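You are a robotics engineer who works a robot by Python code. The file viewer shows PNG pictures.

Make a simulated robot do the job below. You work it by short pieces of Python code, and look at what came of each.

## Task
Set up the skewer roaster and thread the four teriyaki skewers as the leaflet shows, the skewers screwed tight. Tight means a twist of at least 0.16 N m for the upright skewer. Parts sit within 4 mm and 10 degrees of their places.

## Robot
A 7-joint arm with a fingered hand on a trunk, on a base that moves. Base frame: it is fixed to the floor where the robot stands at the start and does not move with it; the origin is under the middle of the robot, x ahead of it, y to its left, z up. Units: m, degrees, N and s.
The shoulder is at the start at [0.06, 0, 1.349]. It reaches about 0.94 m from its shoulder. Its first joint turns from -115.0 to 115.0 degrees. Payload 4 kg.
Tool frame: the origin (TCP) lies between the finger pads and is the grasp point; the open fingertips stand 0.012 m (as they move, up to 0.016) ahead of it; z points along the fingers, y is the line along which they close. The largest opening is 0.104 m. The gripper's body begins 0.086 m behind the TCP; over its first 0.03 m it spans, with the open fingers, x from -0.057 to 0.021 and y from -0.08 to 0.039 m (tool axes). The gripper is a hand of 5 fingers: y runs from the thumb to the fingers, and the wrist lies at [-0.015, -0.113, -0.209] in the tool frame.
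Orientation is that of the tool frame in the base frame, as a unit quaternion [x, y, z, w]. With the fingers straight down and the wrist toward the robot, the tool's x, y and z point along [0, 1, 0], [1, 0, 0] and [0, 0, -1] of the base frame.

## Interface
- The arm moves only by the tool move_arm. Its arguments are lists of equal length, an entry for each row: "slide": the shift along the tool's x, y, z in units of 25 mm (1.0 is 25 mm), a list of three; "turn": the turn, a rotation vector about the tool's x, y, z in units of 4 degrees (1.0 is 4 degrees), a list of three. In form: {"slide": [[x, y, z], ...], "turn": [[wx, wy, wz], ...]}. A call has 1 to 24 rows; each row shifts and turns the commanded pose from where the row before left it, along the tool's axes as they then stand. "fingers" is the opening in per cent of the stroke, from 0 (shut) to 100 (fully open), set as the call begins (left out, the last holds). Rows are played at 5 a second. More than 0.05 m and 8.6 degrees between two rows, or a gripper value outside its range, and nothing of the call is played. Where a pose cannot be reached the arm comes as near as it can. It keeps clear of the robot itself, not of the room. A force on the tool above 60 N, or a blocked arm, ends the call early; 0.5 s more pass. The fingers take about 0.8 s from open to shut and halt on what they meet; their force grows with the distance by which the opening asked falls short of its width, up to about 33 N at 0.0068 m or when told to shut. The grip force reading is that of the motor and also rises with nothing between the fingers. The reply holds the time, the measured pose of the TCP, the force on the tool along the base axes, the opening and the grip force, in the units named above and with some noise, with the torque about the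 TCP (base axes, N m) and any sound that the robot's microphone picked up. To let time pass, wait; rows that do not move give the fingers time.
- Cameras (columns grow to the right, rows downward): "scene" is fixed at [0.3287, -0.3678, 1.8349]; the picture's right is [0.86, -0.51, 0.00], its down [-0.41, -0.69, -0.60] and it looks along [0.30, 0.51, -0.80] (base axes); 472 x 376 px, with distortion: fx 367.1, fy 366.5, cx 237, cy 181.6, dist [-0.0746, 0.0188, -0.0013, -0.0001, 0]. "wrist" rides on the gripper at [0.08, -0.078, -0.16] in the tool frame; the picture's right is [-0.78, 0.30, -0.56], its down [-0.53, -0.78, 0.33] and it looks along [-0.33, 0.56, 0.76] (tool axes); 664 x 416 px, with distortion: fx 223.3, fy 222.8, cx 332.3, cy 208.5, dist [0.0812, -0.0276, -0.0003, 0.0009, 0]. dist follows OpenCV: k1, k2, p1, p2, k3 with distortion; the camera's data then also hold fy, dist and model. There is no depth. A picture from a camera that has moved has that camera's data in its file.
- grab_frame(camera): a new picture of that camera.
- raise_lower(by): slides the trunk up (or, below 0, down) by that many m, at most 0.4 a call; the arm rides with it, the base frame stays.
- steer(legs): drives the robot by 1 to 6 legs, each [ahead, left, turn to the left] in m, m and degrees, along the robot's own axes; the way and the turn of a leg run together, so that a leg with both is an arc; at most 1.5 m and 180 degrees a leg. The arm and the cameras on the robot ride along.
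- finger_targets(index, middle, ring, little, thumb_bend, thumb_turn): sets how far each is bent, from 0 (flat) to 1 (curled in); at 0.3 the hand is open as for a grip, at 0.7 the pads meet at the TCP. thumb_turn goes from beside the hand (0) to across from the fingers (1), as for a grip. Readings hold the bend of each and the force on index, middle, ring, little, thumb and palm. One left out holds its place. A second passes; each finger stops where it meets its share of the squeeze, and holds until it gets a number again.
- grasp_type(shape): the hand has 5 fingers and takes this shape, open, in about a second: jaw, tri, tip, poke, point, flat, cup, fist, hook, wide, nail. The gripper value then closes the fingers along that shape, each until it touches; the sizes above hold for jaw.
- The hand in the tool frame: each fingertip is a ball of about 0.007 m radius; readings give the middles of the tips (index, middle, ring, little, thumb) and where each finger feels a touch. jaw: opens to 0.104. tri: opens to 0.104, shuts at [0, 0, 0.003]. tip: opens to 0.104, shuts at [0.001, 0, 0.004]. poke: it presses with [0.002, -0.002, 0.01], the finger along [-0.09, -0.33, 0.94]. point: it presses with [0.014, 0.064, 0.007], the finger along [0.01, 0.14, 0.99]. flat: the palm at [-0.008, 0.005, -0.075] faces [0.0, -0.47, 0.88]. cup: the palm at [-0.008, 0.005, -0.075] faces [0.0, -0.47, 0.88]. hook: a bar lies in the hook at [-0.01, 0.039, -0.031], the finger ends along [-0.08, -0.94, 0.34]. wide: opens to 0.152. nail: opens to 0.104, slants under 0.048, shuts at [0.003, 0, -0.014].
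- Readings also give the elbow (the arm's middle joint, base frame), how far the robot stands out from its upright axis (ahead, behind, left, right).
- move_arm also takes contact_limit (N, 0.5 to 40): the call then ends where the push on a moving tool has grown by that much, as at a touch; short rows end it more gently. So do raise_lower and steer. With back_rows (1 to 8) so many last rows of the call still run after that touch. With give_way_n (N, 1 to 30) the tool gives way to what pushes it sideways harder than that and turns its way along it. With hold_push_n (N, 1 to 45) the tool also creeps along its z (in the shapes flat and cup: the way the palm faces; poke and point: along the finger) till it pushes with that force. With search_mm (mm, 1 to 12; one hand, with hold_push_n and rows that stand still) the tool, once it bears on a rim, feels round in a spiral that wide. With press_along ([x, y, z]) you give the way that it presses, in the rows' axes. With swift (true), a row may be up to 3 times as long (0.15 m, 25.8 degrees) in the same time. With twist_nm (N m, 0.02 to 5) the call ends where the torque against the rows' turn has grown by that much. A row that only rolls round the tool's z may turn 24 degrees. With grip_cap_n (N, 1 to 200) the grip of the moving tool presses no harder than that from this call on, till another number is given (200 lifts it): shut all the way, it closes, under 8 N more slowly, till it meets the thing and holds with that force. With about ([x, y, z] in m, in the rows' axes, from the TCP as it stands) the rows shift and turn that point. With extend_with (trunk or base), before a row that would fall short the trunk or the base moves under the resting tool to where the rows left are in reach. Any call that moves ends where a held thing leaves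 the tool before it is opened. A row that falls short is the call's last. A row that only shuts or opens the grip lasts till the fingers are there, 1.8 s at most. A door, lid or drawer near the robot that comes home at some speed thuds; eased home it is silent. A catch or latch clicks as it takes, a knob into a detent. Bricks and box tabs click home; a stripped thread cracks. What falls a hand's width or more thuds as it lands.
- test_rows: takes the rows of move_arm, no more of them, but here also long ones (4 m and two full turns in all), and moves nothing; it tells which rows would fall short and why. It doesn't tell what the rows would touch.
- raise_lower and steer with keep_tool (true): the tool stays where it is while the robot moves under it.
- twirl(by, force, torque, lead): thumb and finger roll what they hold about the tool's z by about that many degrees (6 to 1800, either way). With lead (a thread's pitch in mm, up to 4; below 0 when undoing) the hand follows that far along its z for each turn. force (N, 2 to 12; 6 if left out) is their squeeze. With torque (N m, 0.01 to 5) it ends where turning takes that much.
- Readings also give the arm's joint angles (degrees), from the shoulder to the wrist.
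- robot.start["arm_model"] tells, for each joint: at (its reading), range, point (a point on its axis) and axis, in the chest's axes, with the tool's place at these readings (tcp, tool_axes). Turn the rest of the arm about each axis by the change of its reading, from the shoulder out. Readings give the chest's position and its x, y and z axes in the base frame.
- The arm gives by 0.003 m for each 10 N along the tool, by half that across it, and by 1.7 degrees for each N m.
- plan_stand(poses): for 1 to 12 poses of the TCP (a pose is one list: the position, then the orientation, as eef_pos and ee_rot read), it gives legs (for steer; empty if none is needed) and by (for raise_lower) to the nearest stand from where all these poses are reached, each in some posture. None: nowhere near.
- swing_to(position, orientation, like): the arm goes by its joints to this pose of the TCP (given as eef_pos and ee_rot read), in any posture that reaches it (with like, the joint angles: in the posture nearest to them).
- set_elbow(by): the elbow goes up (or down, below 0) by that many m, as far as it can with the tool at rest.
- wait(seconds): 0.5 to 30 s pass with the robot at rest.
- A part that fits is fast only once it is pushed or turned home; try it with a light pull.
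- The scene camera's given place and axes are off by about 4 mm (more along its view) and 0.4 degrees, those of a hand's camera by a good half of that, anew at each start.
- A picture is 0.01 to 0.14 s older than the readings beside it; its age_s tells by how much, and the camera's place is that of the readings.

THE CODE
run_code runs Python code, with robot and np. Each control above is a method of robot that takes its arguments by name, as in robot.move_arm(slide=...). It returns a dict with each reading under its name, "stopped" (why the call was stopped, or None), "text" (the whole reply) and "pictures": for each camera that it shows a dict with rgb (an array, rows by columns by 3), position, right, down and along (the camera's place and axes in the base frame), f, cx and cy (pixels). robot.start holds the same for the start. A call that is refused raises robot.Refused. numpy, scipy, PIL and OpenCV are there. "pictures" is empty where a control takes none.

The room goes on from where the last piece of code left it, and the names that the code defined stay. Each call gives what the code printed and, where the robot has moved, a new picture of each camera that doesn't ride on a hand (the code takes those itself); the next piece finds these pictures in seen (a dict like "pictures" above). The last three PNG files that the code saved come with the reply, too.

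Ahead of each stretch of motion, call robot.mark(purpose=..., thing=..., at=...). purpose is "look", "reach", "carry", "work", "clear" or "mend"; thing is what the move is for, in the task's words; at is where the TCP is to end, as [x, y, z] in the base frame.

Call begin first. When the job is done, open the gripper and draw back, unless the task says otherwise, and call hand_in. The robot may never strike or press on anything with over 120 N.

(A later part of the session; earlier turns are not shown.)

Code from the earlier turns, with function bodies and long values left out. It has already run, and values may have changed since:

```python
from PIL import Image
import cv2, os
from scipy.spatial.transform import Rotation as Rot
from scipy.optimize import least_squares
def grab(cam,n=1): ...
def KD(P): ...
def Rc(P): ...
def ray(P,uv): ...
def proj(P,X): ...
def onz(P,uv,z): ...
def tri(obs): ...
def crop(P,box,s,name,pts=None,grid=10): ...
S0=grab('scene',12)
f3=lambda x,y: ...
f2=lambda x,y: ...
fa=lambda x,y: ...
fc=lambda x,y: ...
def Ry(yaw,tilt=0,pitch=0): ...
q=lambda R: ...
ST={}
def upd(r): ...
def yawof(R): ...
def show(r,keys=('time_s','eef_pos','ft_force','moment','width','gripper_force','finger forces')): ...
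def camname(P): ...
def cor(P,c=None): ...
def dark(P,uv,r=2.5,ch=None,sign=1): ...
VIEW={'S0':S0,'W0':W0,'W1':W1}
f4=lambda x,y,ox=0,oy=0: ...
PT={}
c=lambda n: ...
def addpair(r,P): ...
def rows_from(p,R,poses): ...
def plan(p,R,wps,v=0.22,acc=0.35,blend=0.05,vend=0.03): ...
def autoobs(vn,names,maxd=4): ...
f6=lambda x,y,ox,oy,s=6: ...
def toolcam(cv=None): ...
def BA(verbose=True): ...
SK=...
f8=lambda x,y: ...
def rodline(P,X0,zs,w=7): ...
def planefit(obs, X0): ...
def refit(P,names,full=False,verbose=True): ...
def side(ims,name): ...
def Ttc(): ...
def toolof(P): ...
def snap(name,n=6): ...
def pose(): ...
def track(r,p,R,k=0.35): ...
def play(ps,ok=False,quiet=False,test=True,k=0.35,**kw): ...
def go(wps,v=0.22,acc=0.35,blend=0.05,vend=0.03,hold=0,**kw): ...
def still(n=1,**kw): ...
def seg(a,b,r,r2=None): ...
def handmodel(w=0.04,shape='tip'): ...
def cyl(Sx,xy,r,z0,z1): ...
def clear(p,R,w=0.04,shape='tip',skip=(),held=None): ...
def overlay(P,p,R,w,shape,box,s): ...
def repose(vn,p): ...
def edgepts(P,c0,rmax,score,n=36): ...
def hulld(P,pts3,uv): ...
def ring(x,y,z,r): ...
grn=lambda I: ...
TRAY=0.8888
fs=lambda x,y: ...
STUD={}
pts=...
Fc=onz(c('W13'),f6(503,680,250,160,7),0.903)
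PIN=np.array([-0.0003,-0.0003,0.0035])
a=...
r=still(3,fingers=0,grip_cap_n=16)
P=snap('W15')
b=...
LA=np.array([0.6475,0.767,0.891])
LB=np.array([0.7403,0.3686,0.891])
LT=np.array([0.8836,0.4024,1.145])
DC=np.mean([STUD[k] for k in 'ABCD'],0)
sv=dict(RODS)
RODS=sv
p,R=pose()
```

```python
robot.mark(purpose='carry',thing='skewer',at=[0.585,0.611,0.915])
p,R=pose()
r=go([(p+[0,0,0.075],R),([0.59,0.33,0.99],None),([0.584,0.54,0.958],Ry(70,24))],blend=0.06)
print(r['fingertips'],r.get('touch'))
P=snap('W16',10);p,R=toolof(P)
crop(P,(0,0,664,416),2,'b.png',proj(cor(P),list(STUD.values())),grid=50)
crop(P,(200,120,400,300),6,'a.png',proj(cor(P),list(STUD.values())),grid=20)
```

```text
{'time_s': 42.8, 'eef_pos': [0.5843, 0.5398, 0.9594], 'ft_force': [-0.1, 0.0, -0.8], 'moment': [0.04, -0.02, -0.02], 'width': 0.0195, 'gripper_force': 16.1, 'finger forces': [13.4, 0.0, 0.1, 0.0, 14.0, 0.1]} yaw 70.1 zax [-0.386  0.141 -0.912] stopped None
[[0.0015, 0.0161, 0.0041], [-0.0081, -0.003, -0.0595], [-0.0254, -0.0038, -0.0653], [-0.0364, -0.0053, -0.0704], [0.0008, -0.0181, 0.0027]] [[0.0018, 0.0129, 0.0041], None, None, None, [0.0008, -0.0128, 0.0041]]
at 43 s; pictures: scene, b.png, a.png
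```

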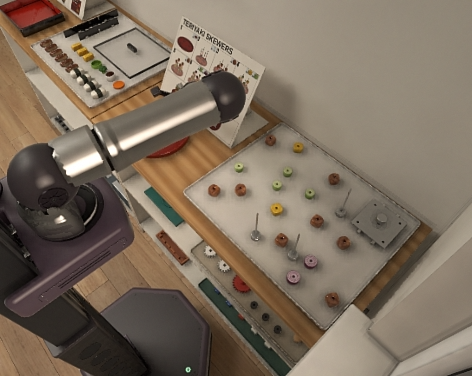

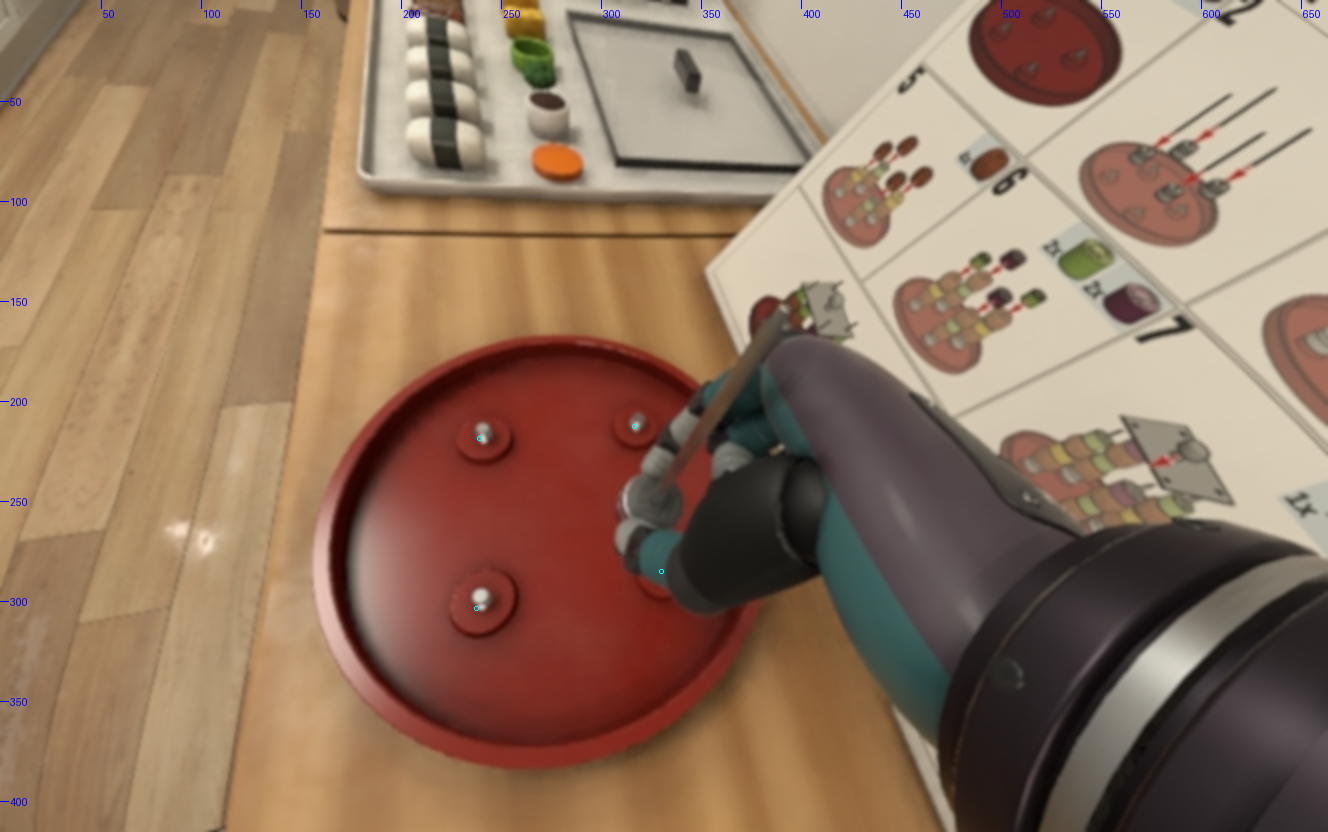

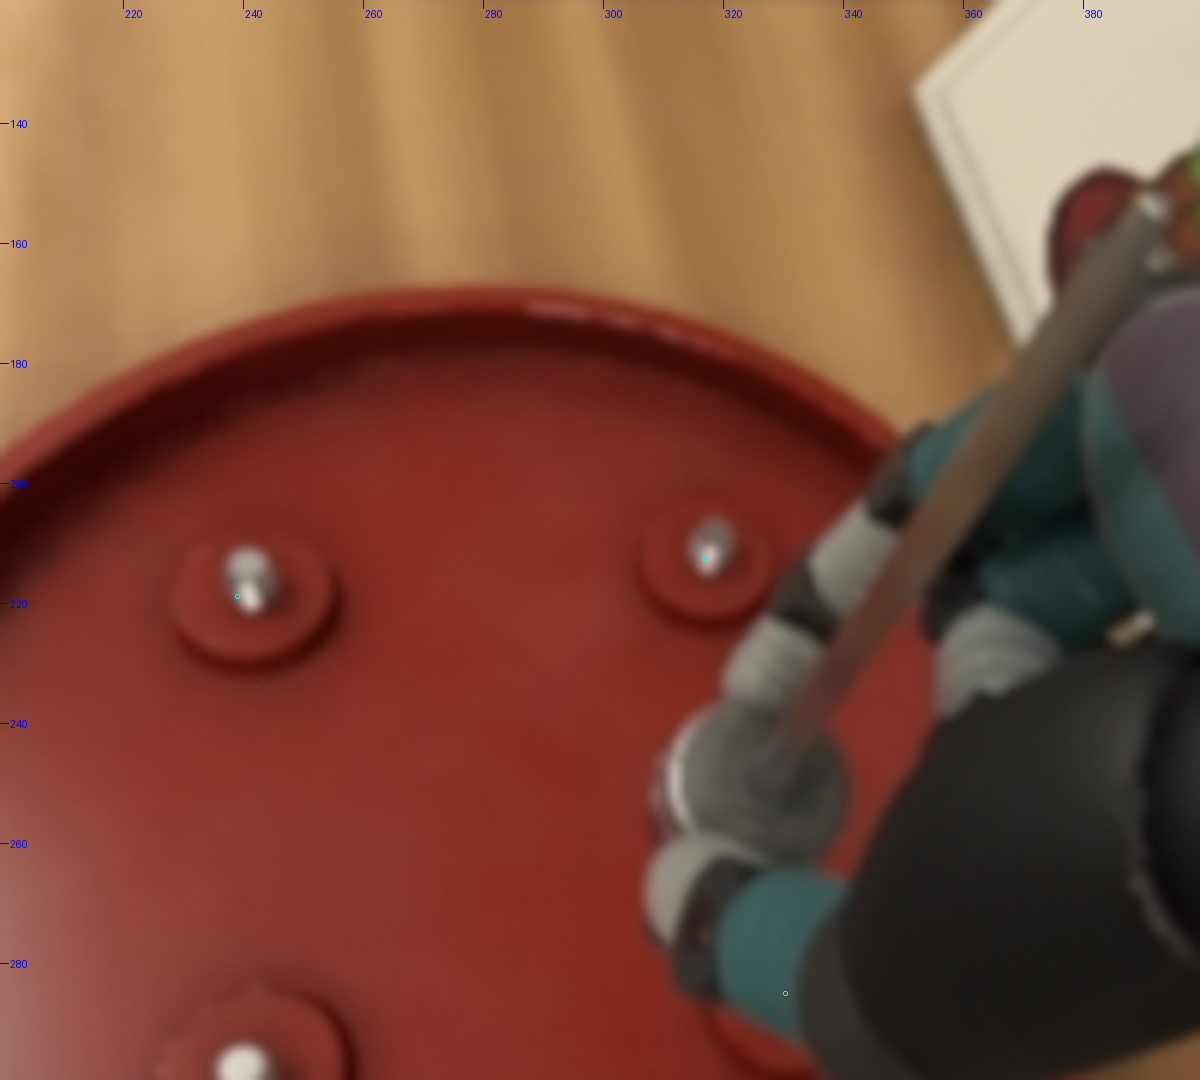

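```python
def leafview(P,name,box=(0,0,1,1),W=1400):
    e1=LB-LA;e2=LT-LB;e2=e2-e1*(e2@e1)/(e1@e1)
    Hh=int(W*np.linalg.norm(e2)*(box[3]-box[1])/np.linalg.norm(e1)/(box[2]-box[0]))
    a,b=np.meshgrid(np.linspace(box[0],box[2],W//4),np.linspace(box[1],box[3],Hh//4))
    Xs=LA+a[...,None]*e1+(1-b[...,None])*e2
    Q=cor(P);uv=proj(Q,Xs.reshape(-1,3)).reshape(*a.shape,2).astype(np.float32)
    cc=(Xs-Q['position'])@Rc(Q);bad=(cc[...,2]<0.01)|(np.hypot(cc[...,0],cc[...,1])>1.85*cc[...,2]);uv[bad]=-1e3
    uv=cv2.resize(uv,(W,Hh),interpolation=cv2.INTER_LINEAR)
    im=Image.fromarray(cv2.remap(P['rgb'],uv[...,0],uv[...,1],cv2.INTER_CUBIC))
    if name: im.save(name)
    return im
leafview(VIEW['W16'],'leaf.png')
P=snap('W17',10)
side([crop(VIEW['W16'],(295,135,405,290),6,None),crop(P,(295,135,405,290),6,None)],'a.png')
crop(VIEW['W16'],(215,195,335,325),9,'b.png')
```

```text
at 43 s; pictures: leaf.png, a.png, b.png
```

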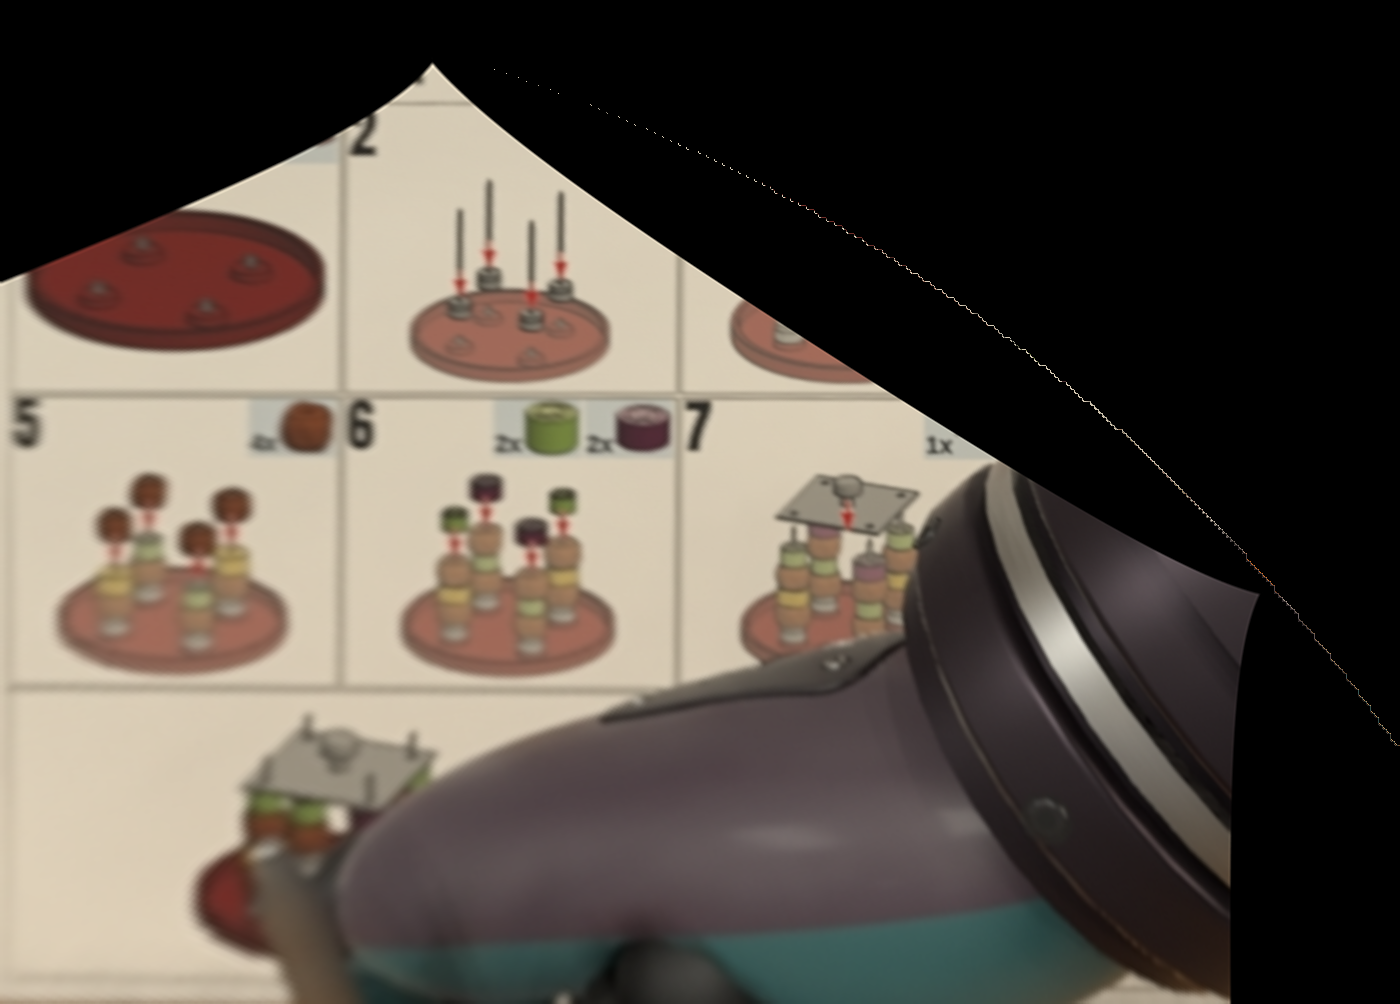

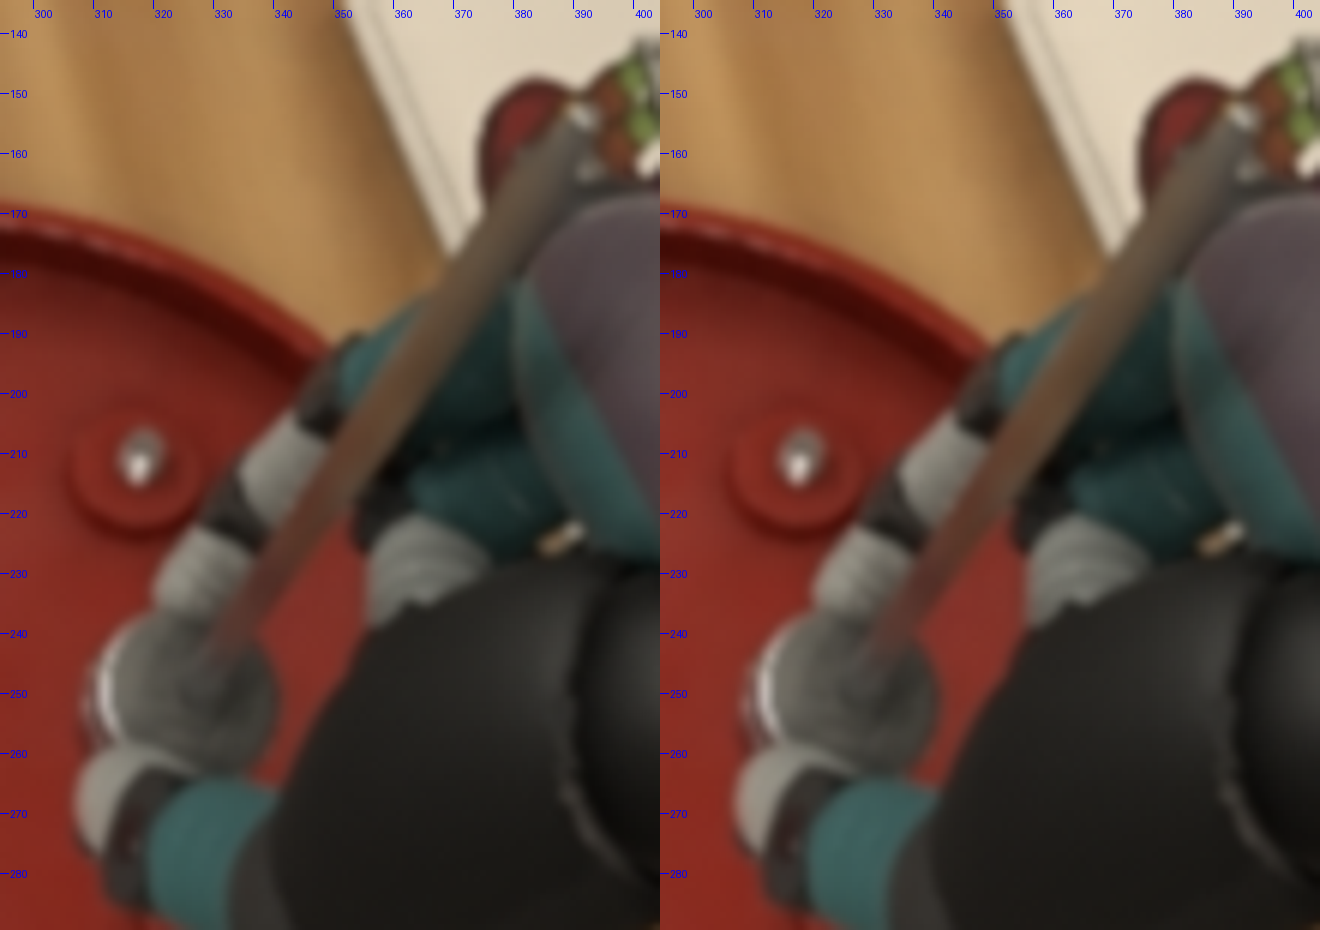

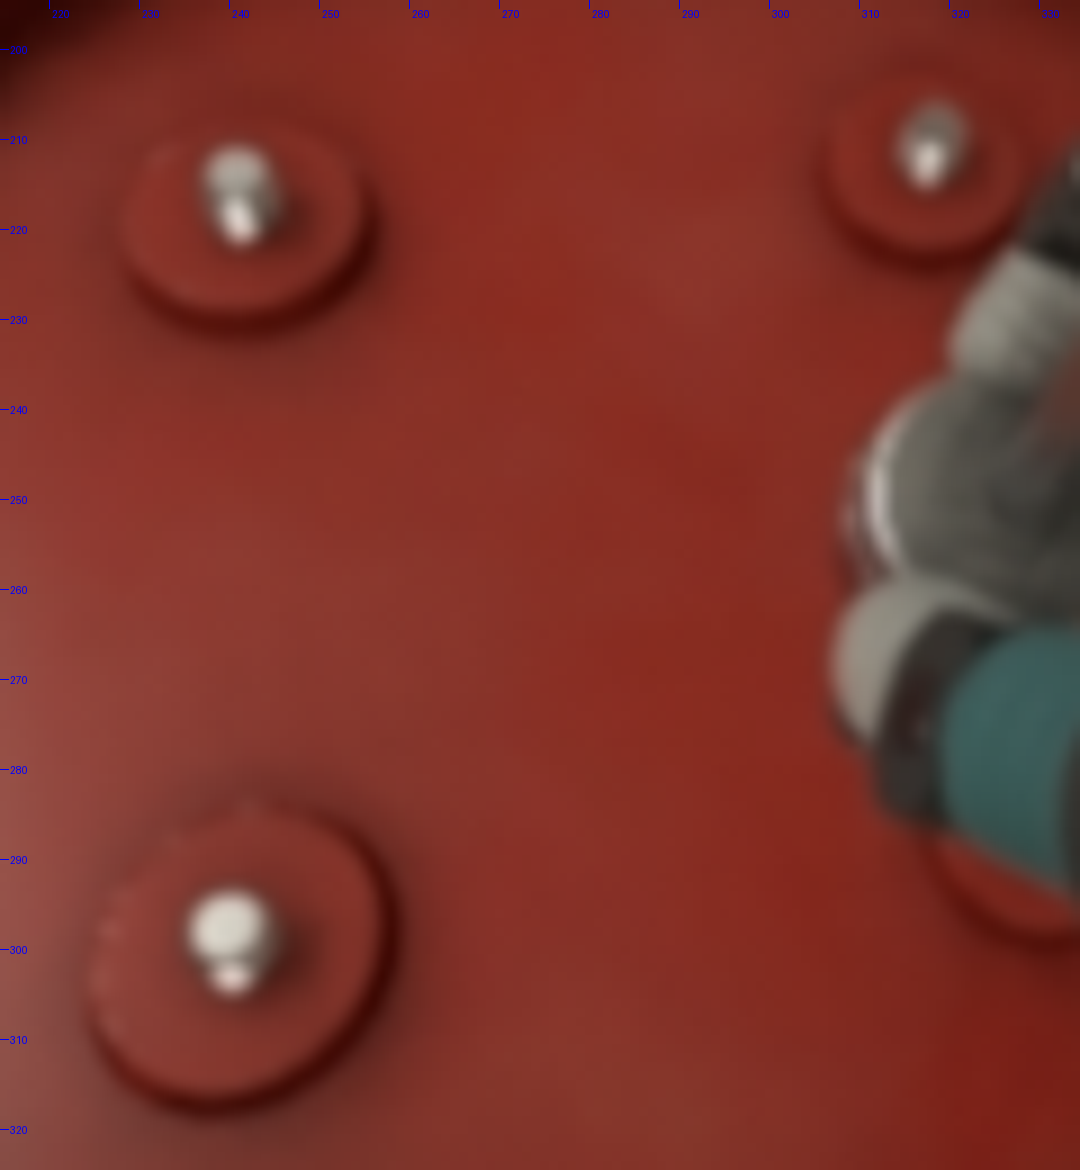

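```python
def sq(x,z=None):
    a=np.radians(x[2]);h=x[4]/2;M=np.array([[np.cos(a),-np.sin(a)],[np.sin(a),np.cos(a)]])
    return {n:np.array([*(x[:2]+M@np.array(v)*h),x[3] if z is None else z]) for n,v in zip('ABCD',[(1,1),(-1,1),(1,-1),(-1,-1)])}
so=[('W16',n,f6(*v,215,195,9),.25) for n,v in {'A':(937,123),'B':(238,171),'D':(228,924)}.items()]
so+=[('W13',n,f6(*v,195,0,8),.6) for n,v in {'B':(447,42),'A':(826,121),'D':(428,226),'C':(851,308)}.items()]
so+=[('W12',n,f6(*v,215,50,8),.6) for n,v in {'B':(338,186),'A':(645,230),'D':(329,373),'C':(660,414)}.items()]
def res(x):
    S=sq(x);return np.concatenate([(proj(c(vn),S[n])[0]-uv)/sg for vn,n,uv,sg in so]+[[(x[4]-0.0897)/0.0004]])
s=least_squares(res,[.548,.56,9,.906,.0897],x_scale=[.001,.001,1,.001,.001]);print(s.x,s.fun.round(1));SQ=s.x;STUD=sq(SQ);print(STUD)
for n,v in {'A':(927,160),'B':(243,222),'D':(238,955)}.items():
    uv=f6(*v,215,195,9);zs=np.arange(.885,.905,.0005);print(n,'base z',zs[np.argmin([np.linalg.norm(proj(c('W16'),[*STUD[n][:2],z])[0]-uv) for z in zs])])
print('stud dia',np.linalg.norm(onz(c('W16'),f6(190,930,215,195,9),SQ[3])-onz(c('W16'),f6(266,920,215,195,9),SQ[3])))
TC=toolcam()
def inhand(uvF,uvT,L=0.1175):
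    # foot's top centre lies about 6.5 mm up the rod from the pinch; the tip L further
    r=ST['r'];tc=[t for t in r['touch'] if t is not None];pc=np.mean(tc,0)
    def res(x):
        a=Rot.from_rotvec([x[3],x[4],0]).apply([0,0,-1]);F=x[:3]
        return np.r_[(proj(TC,F)[0]-uvF)/.5,(proj(TC,F+L*a)[0]-uvT)/.7,((F-pc)@a-ST.get('hF',0.0058))/.0007]
    s=least_squares(res,[0,0,0,0,-.4],x_scale=.001);a=Rot.from_rotvec([s.x[3],s.x[4],0]).apply([0,0,-1])
    return s.x[:3],a,pc
F,a,pc=inhand(f6(188,693,295,135),f6(577,112,295,135));print(F,a,pc,np.degrees(np.arctan2(a[:2],-a[2])))
print('W15',inhand(f6(880-600,497,270,150,5),f6(1132-600,0,270,150,5)))
for z in (0.902,0.903,0.904): print(onz(c('W14'),f6(288,490,270,150,5),z))
```

```text
[0.5491 0.5643 9.0814 0.9027 0.0896] [ 0.  -0.  -0.8  0.6 -0.7 -0.4  0.9  0.2  1.1  0.4  1.1 -0.2  0.4 -0.8  1.1  0.   0.7  0.1  1.1  0.4  0.9  0.1 -0.2]
{'A': array([0.5863, 0.6156, 0.9027]), 'B': array([0.4978, 0.6015, 0.9027]), 'C': array([0.6005, 0.5271, 0.9027]), 'D': array([0.512 , 0.513 , 0.9027])}
A base z 0.8924999999999992
B base z 0.8904999999999994
D base z 0.8884999999999996
stud dia 0.00716711933902341
[ 0.0011 -0.0021 -0.0021] [ 0.3542 -0.0143 -0.9351] [0.0013 0.     0.0041] [20.7479 -0.8751]
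W15 (array([ 0.0016, -0.0013, -0.002 ]), array([ 0.3973, -0.0319, -0.9171]), array([0.0013, 0.    , 0.0041]))
[0.6614 0.113  0.902 ]
[0.6612 0.1126 0.903 ]
[0.6611 0.1122 0.904 ]
at 43 s; pictures: none, as the robot has not moved
```

```python
def Rhold(yaw,a):
    v=np.cross(a,[0,0,-1.]);ang=np.arctan2(np.linalg.norm(v),-a[2])
    return Ry(yaw)@Rot.from_rotvec(v/np.linalg.norm(v)*ang).as_matrix()
AX=a.copy();BT=F-a*0.015+[0,0.0005,0]
def hp(xy,z,yaw):
    R=Rhold(yaw,AX);return np.array([xy[0],xy[1],z])-R@BT,R
print(Rhold(70,AX)@AX)
p1,R1=hp(STUD['A'],0.909,70)
r=go([(p1+[0,-0.004,0.025],R1,0.03),(p1,R1)],v=0.1,acc=0.2,hold=2)
print(r['mean force'],r['touch'])
P=snap('W18',10);p,R=toolof(P)
pts=list(STUD.values())+[p+R@(BT+AX*h) for h in (0,0.015,0.1325)]
crop(P,(200,135,410,380),5,'a.png',proj(cor(P),pts),grid=20)
print(p+R@BT)
```

```text
[-0.  0.  1.]
{'time_s': 44.6, 'eef_pos': [0.5877, 0.617, 0.9202], 'ft_force': [-0.5, -0.5, -1.2], 'moment': [-0.02, 0.0, 0.01], 'width': 0.0195, 'gripper_force': 15.7, 'finger forces': [13.0, 0.0, 0.0, 0.0, 13.5, 0.0]} yaw 70.3 zax [-0.339  0.103 -0.935] stopped None
[-0.01, 0.29, -0.82] [[0.0006, 0.0118, 0.004], None, None, None, [0.0013, -0.0126, 0.0042]]
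[0.5869 0.6156 0.9076]
at 45 s; pictures: scene, a.png
```

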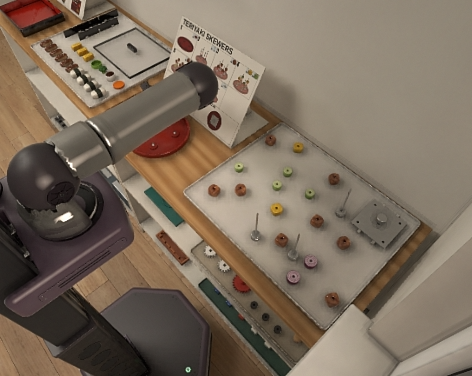

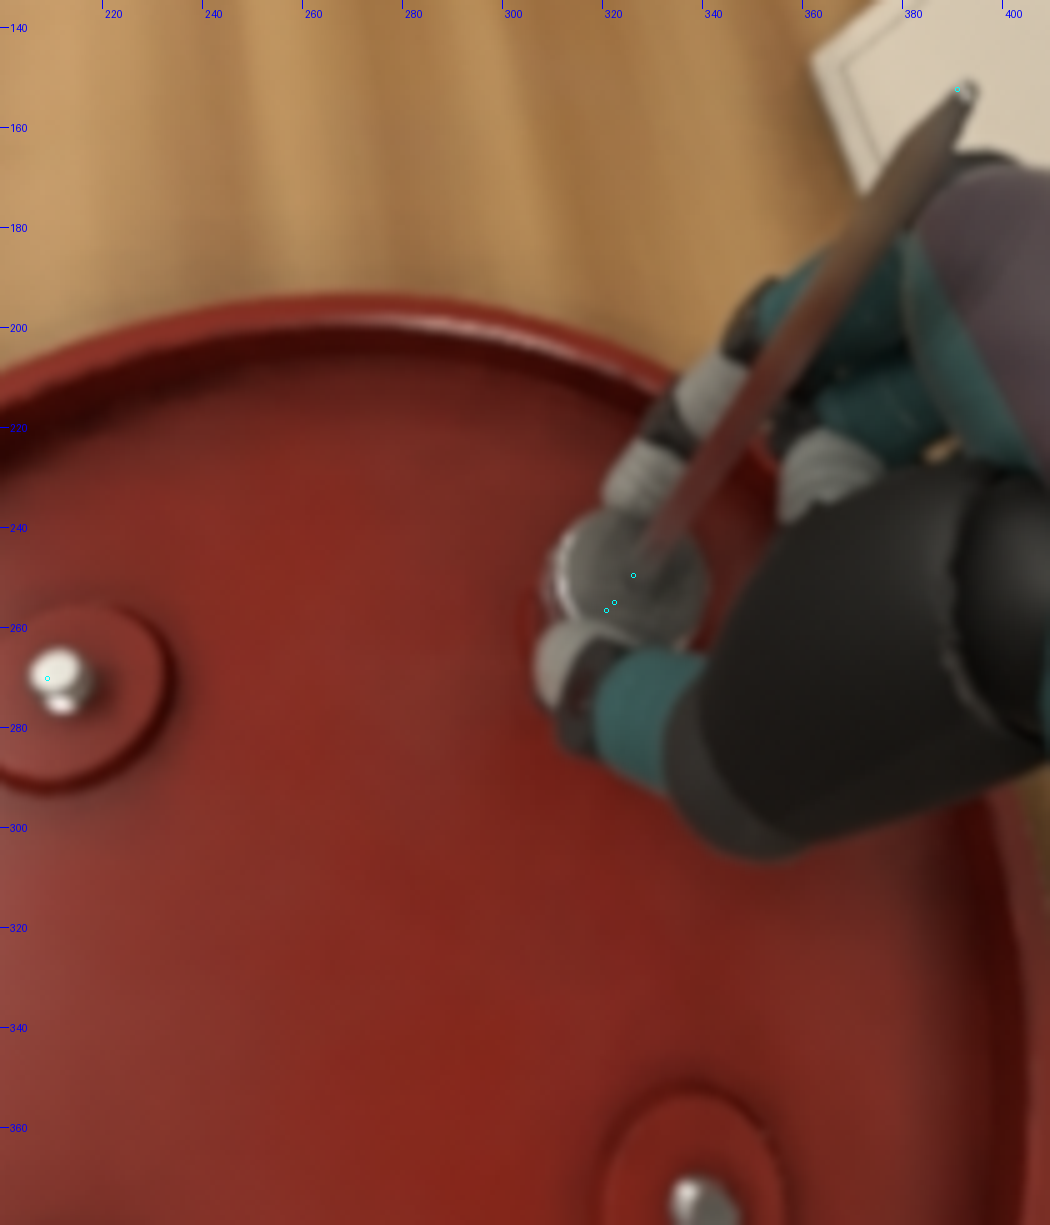

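```python
def tiles(P,uvs,name,h=18,s=10,marks=True):
    ims=[]
    for uv in uvs:
        u,v=int(round(uv[0])),int(round(uv[1]));ims.append(crop(P,(u-h,v-h,u+h,v+h),s,None,[uv] if marks else None,grid=10));print((u-h,v-h),end=' ')
    if name: side(ims,name)
    return ims
uv=proj(c('W18'),[STUD[n] for n in 'BCD']);print(uv)
tiles(VIEW['W18'],uv,'a.png',h=22)
crop(VIEW['W18'],(0,0,664,416),2,'b.png',uv,grid=50)
```

```text
[[209.0488 270.2924]
 [340.4436 380.223 ]
 [196.3729 424.3124]]
(187, 248) (318, 358) (174, 402)
at 45 s; pictures: a.png, b.png
```

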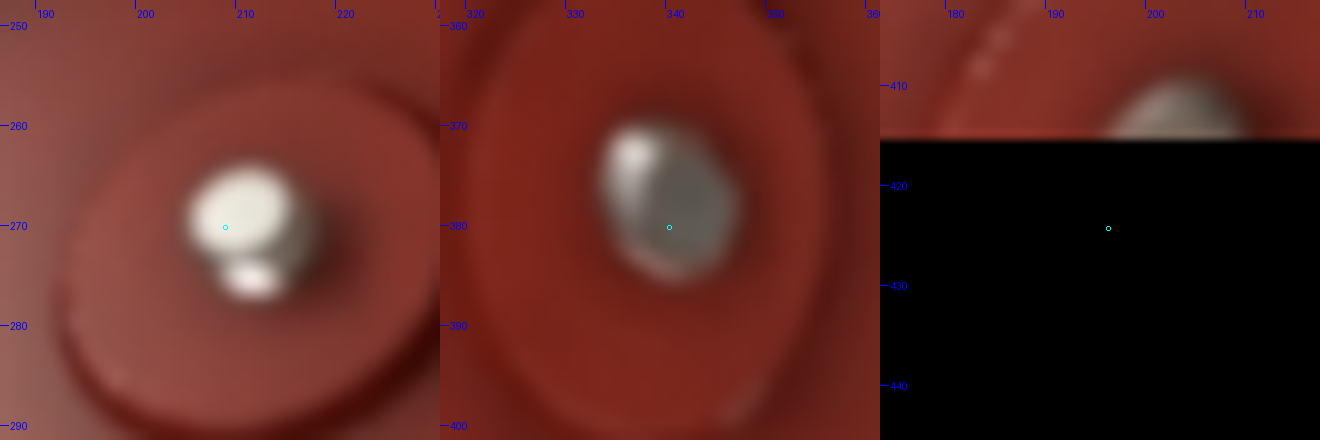

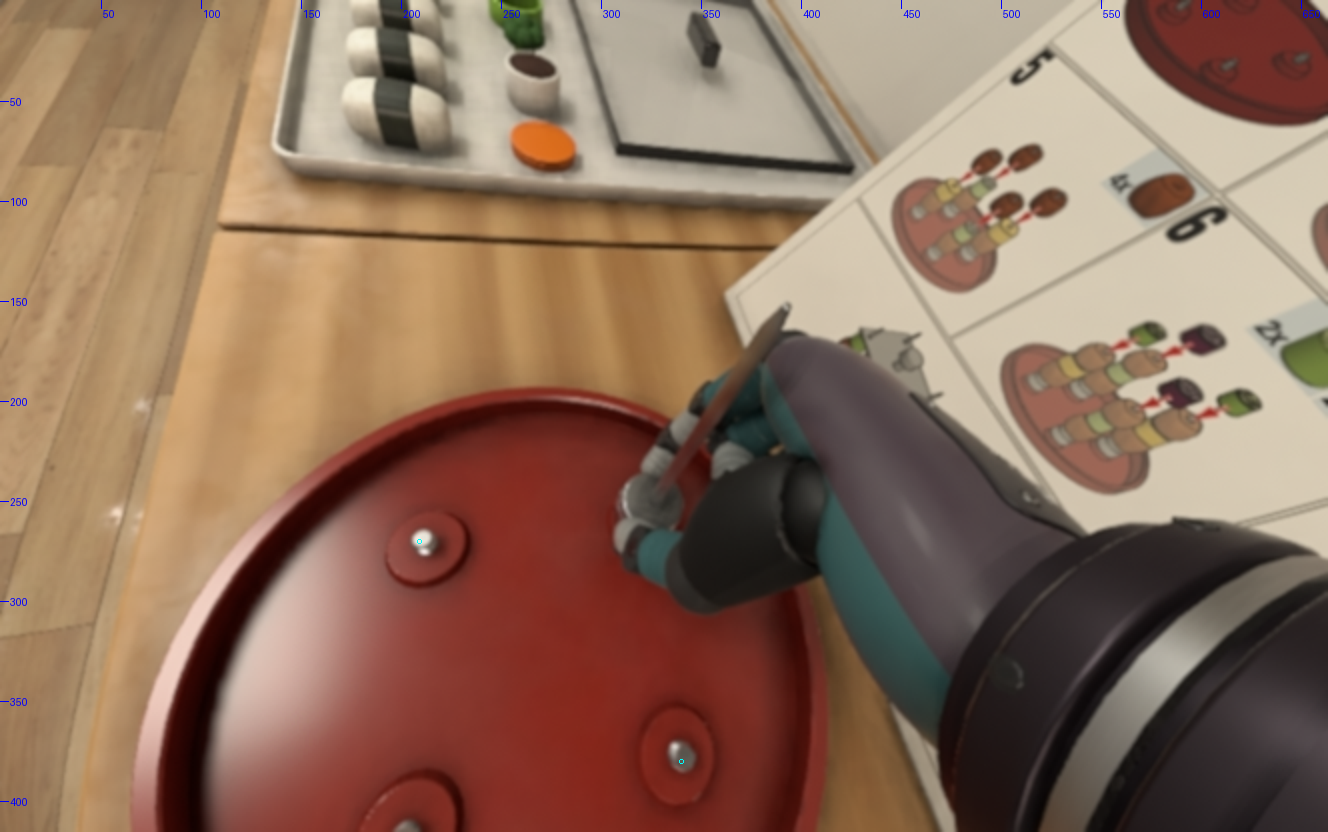

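```python
def localsq(vn,obs,sgyaw=0.15,sgz=0.0015):
    def res(x):
        S=sq(np.r_[x,SQ[4]]);return np.concatenate([(proj(c(vn),S[n])[0]-np.array(uv))/.3 for n,uv in obs.items()]+[[(x[2]-SQ[2])/sgyaw,(x[3]-SQ[3])/sgz]])
    s=least_squares(res,SQ[:4],x_scale=[.001,.001,1,.001]);print(s.x,s.fun.round(1));return sq(np.r_[s.x,SQ[4]])
S=localsq('W18',{'B':(210.45,268.35),'C':(342.55,378.25)});print(S['A'])
p,R=toolof(VIEW['W18'])
F,a,pc=inhand(f6(632,577,200,135,5),f6(965,90,200,135,5));print(F,a)
AX=a.copy();BT=F-a*0.015+[0,0.0005,0]
e=S['A']-(p+R@BT);print('error',e)
robot.mark(purpose='carry',thing='skewer',at=[0.588,0.617,0.908])
p0,R0=pose();p1=p0+[e[0],e[1],-0.001]
ps=[(p1,R0)]+[(p1-[0,0,0.0015*i],R0) for i in range(1,11)]
r=play(ps,ok=True,contact_limit=3,test=False);print(r['text'])
P=snap('W19',6);p,R=toolof(P);print(p+R@BT)
crop(P,(270,135,410,300),6,'a.png',proj(cor(P),[S['A']]+[p+R@(BT+AX*h) for h in (0,0.015,0.1325)]),grid=20)
```

```text
[0.5502 0.5654 9.1256 0.9043] [ 0.3  0.  -0.3  0.   0.3  1. ]
[0.5874 0.6168 0.9043]
[ 0.001  -0.0019 -0.0021] [ 0.3491 -0.0076 -0.937 ]
error [ 0.0005  0.0011 -0.0032]
{'time_s': 46.4, 'eef_pos': [0.5876, 0.6174, 0.9153], 'ft_force': [-1.2, -1.0, 1.8], 'moment': [0.03, 0.0, -0.03], 'width': 0.0204, 'gripper_force': 16.2, 'finger forces': [13.9, 0.1, 0.1, 0.0, 15.4, 0.0]} yaw 70.3 zax [-0.34   0.108 -0.934] stopped stopped in row 7: the force on the tool changed by as much as was asked; the commanded pose now lies on the row's line, as far along as the tool got
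time_s: 46.4
eef_pos: [0.5876, 0.6174, 0.9153]
ee_rot: [0.17, 0.969, 0.024, -0.18]
ft_force: [-1.2, -1.0, 1.8]
moment: [0.03, 0.0, -0.03]
width: 0.0204
gripper_force: 16.2
shape: tip
bend: [0.63, 1.0, 1.0, 1.0, 0.62, 1.0]
finger forces: [13.9, 0.1, 0.1, 0.0, 15.4, 0.0]
fingertips: [[0.0021, 0.0154, 0.004], [-0.0081, -0.003, -0.0595], [-0.0254, -0.0038, -0.0653], [-0.0364, -0.0053, -0.0704], [0.0024, -0.0175, 0.003]]
touch: [[0.0006, 0.0118, 0.0042], -, -, -, [0.0007, -0.0135, 0.0027]]
joint angles: [-5.1, 93.2, 48.3, 64.4, -26.2, 17.4, -27.1]
elbow: [0.5701, 0.2157, 1.327]
joints allow a turn about the tool's z of: [120.0, -60.0]
trunk travel left (down, up): [-0.927, 0.063]
robot x, y, heading: [0.1745, 0.0999, 11.9]
stands out: [0.598, 0.276, 0.457, 0.276]
chest position: [0.178, 0.1053, 1.3478]
chest axes: [[0.9784, 0.2069, -0.0018], [-0.2069, 0.9784, -0.0012], [0.0015, 0.0016, 1.0]]
stopped in row 7: the force on the tool changed by as much as was asked; the commanded pose now lies on the row's line, as far along as the tool got
[0.5868 0.6161 0.9026]
at 46 s; pictures: scene, a.png
```

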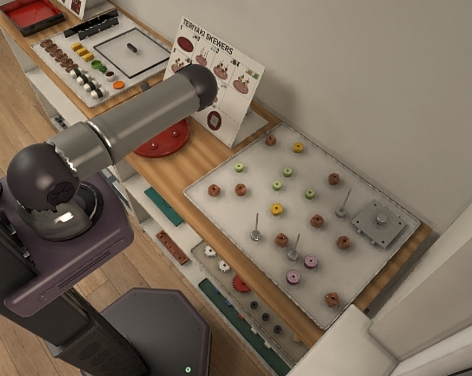

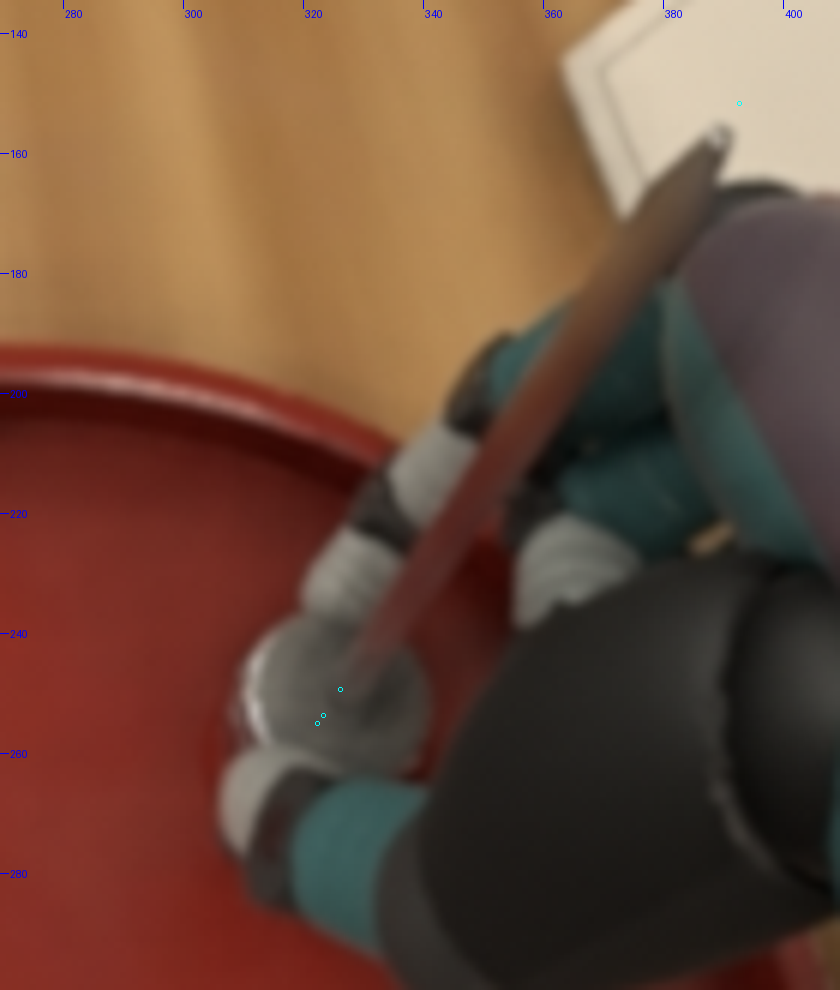

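```python
robot.mark(purpose='work',thing='skewer',at=[0.588,0.617,0.912])
def feel(mm=3,push=5,n=3,**kw):
    d=ST['R'].T@np.array([0,0,-1.])
    r=robot.move_arm(slide=[[0,0,0]]*n,turn=[[0,0,0]]*n,hold_push_n=push,search_mm=mm,press_along=d.tolist(),**kw)
    track(r,*pose(),k=1);return r
r=feel(3,5,grip_cap_n=24);print(r['text'])
P=snap('W20',6);p,R=toolof(P);print(p+R@BT)
crop(P,(270,135,410,300),6,'a.png',proj(cor(P),[S['A']]+[p+R@(BT+AX*h) for h in (0,0.015,0.1325)]),grid=20)
```

```text
time_s: 62.7
eef_pos: [0.5791, 0.6214, 0.9062]
ee_rot: [0.178, 0.96, 0.011, -0.216]
ft_force: [-0.2, -1.0, 1.9]
mean force: [-1.82, -0.1, 2.8]
moment: [0.03, 0.04, -0.02]
width: 0.0028
gripper_force: 24.2
shape: tip
bend: [0.71, 1.0, 1.0, 1.0, 0.7, 0.99]
finger forces: [0.1, 2.0, 0.0, 0.0, 0.1, 0.1]
fingertips: [[0.0019, 0.0039, 0.0033], [-0.0083, -0.0035, -0.06], [-0.0254, -0.0038, -0.0653], [-0.0364, -0.0053, -0.0704], [0.007, -0.0026, -0.0004]]
touch: [-, [-0.0024, -0.0046, -0.039], -, -, -]
joint angles: [-5.8, 95.8, 49.8, 60.7, -24.1, 21.9, -27.5]
elbow: [0.5654, 0.2181, 1.314]
joints allow a turn about the tool's z of: [120.0, -50.0]
the tool went since the first touch: [-0.0078, 0.0028, -0.0083]
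trunk travel left (down, up): [-0.927, 0.063]
robot x, y, heading: [0.1746, 0.0999, 11.9]
stands out: [0.595, 0.276, 0.452, 0.276]
chest position: [0.178, 0.1055, 1.3478]
chest axes: [[0.9784, 0.2068, -0.0019], [-0.2068, 0.9784, -0.0013], [0.0015, 0.0017, 1.0]]
stopped in row 3: it sank and bears again, or is held from two sides; the commanded pose is now the measured one
[0.5773 0.6199 0.8936]
at 63 s; pictures: scene, a.png
```

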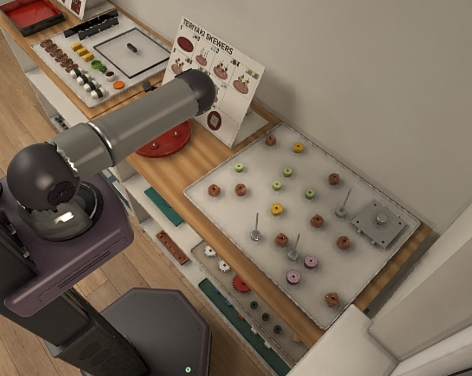

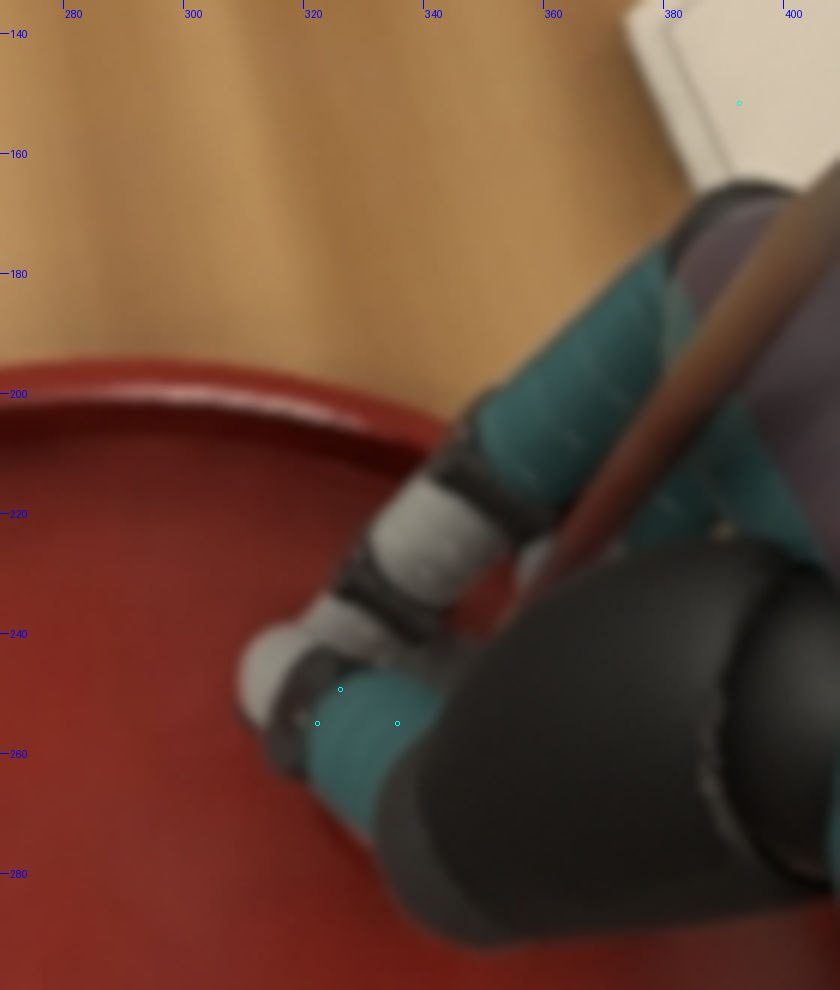

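```python
p,R=ST['p'],ST['R']
print('touch',p+R@np.array([-0.0024,-0.0046,-0.039]),'A',S['A'],R)
for f in ST['r']['fingertips']: print(p+R@np.array(f))
P=VIEW['W20']
zs=np.arange(0.90,1.04,0.01)
crop(P,(280,90,480,310),5,'a.png',proj(cor(P),[[*S['A'][:2],z] for z in zs]),grid=20)
S3=grab('scene',10)
crop(S3,(115,50,245,170),8,'b.png',proj(cor(S3),[[*S['A'][:2],z] for z in zs]+list(STUD.values())))
crop(P,(0,0,664,416),2,'c.png',proj(cor(P),list(S.values())),grid=50)
```

```text
touch [0.5956 0.6125 0.9408] A [0.5874 0.6168 0.9043] [[-0.8433  0.3465 -0.4108]
 [ 0.337   0.9364  0.098 ]
 [ 0.4186 -0.0558 -0.9065]]
[0.5775 0.626  0.9038]
[0.6095 0.6094 0.9573]
[0.626  0.6029 0.955 ]
[0.6369 0.5973 0.9551]
[0.5725 0.6213 0.9096]
at 63 s; pictures: a.png, b.png, c.png
```

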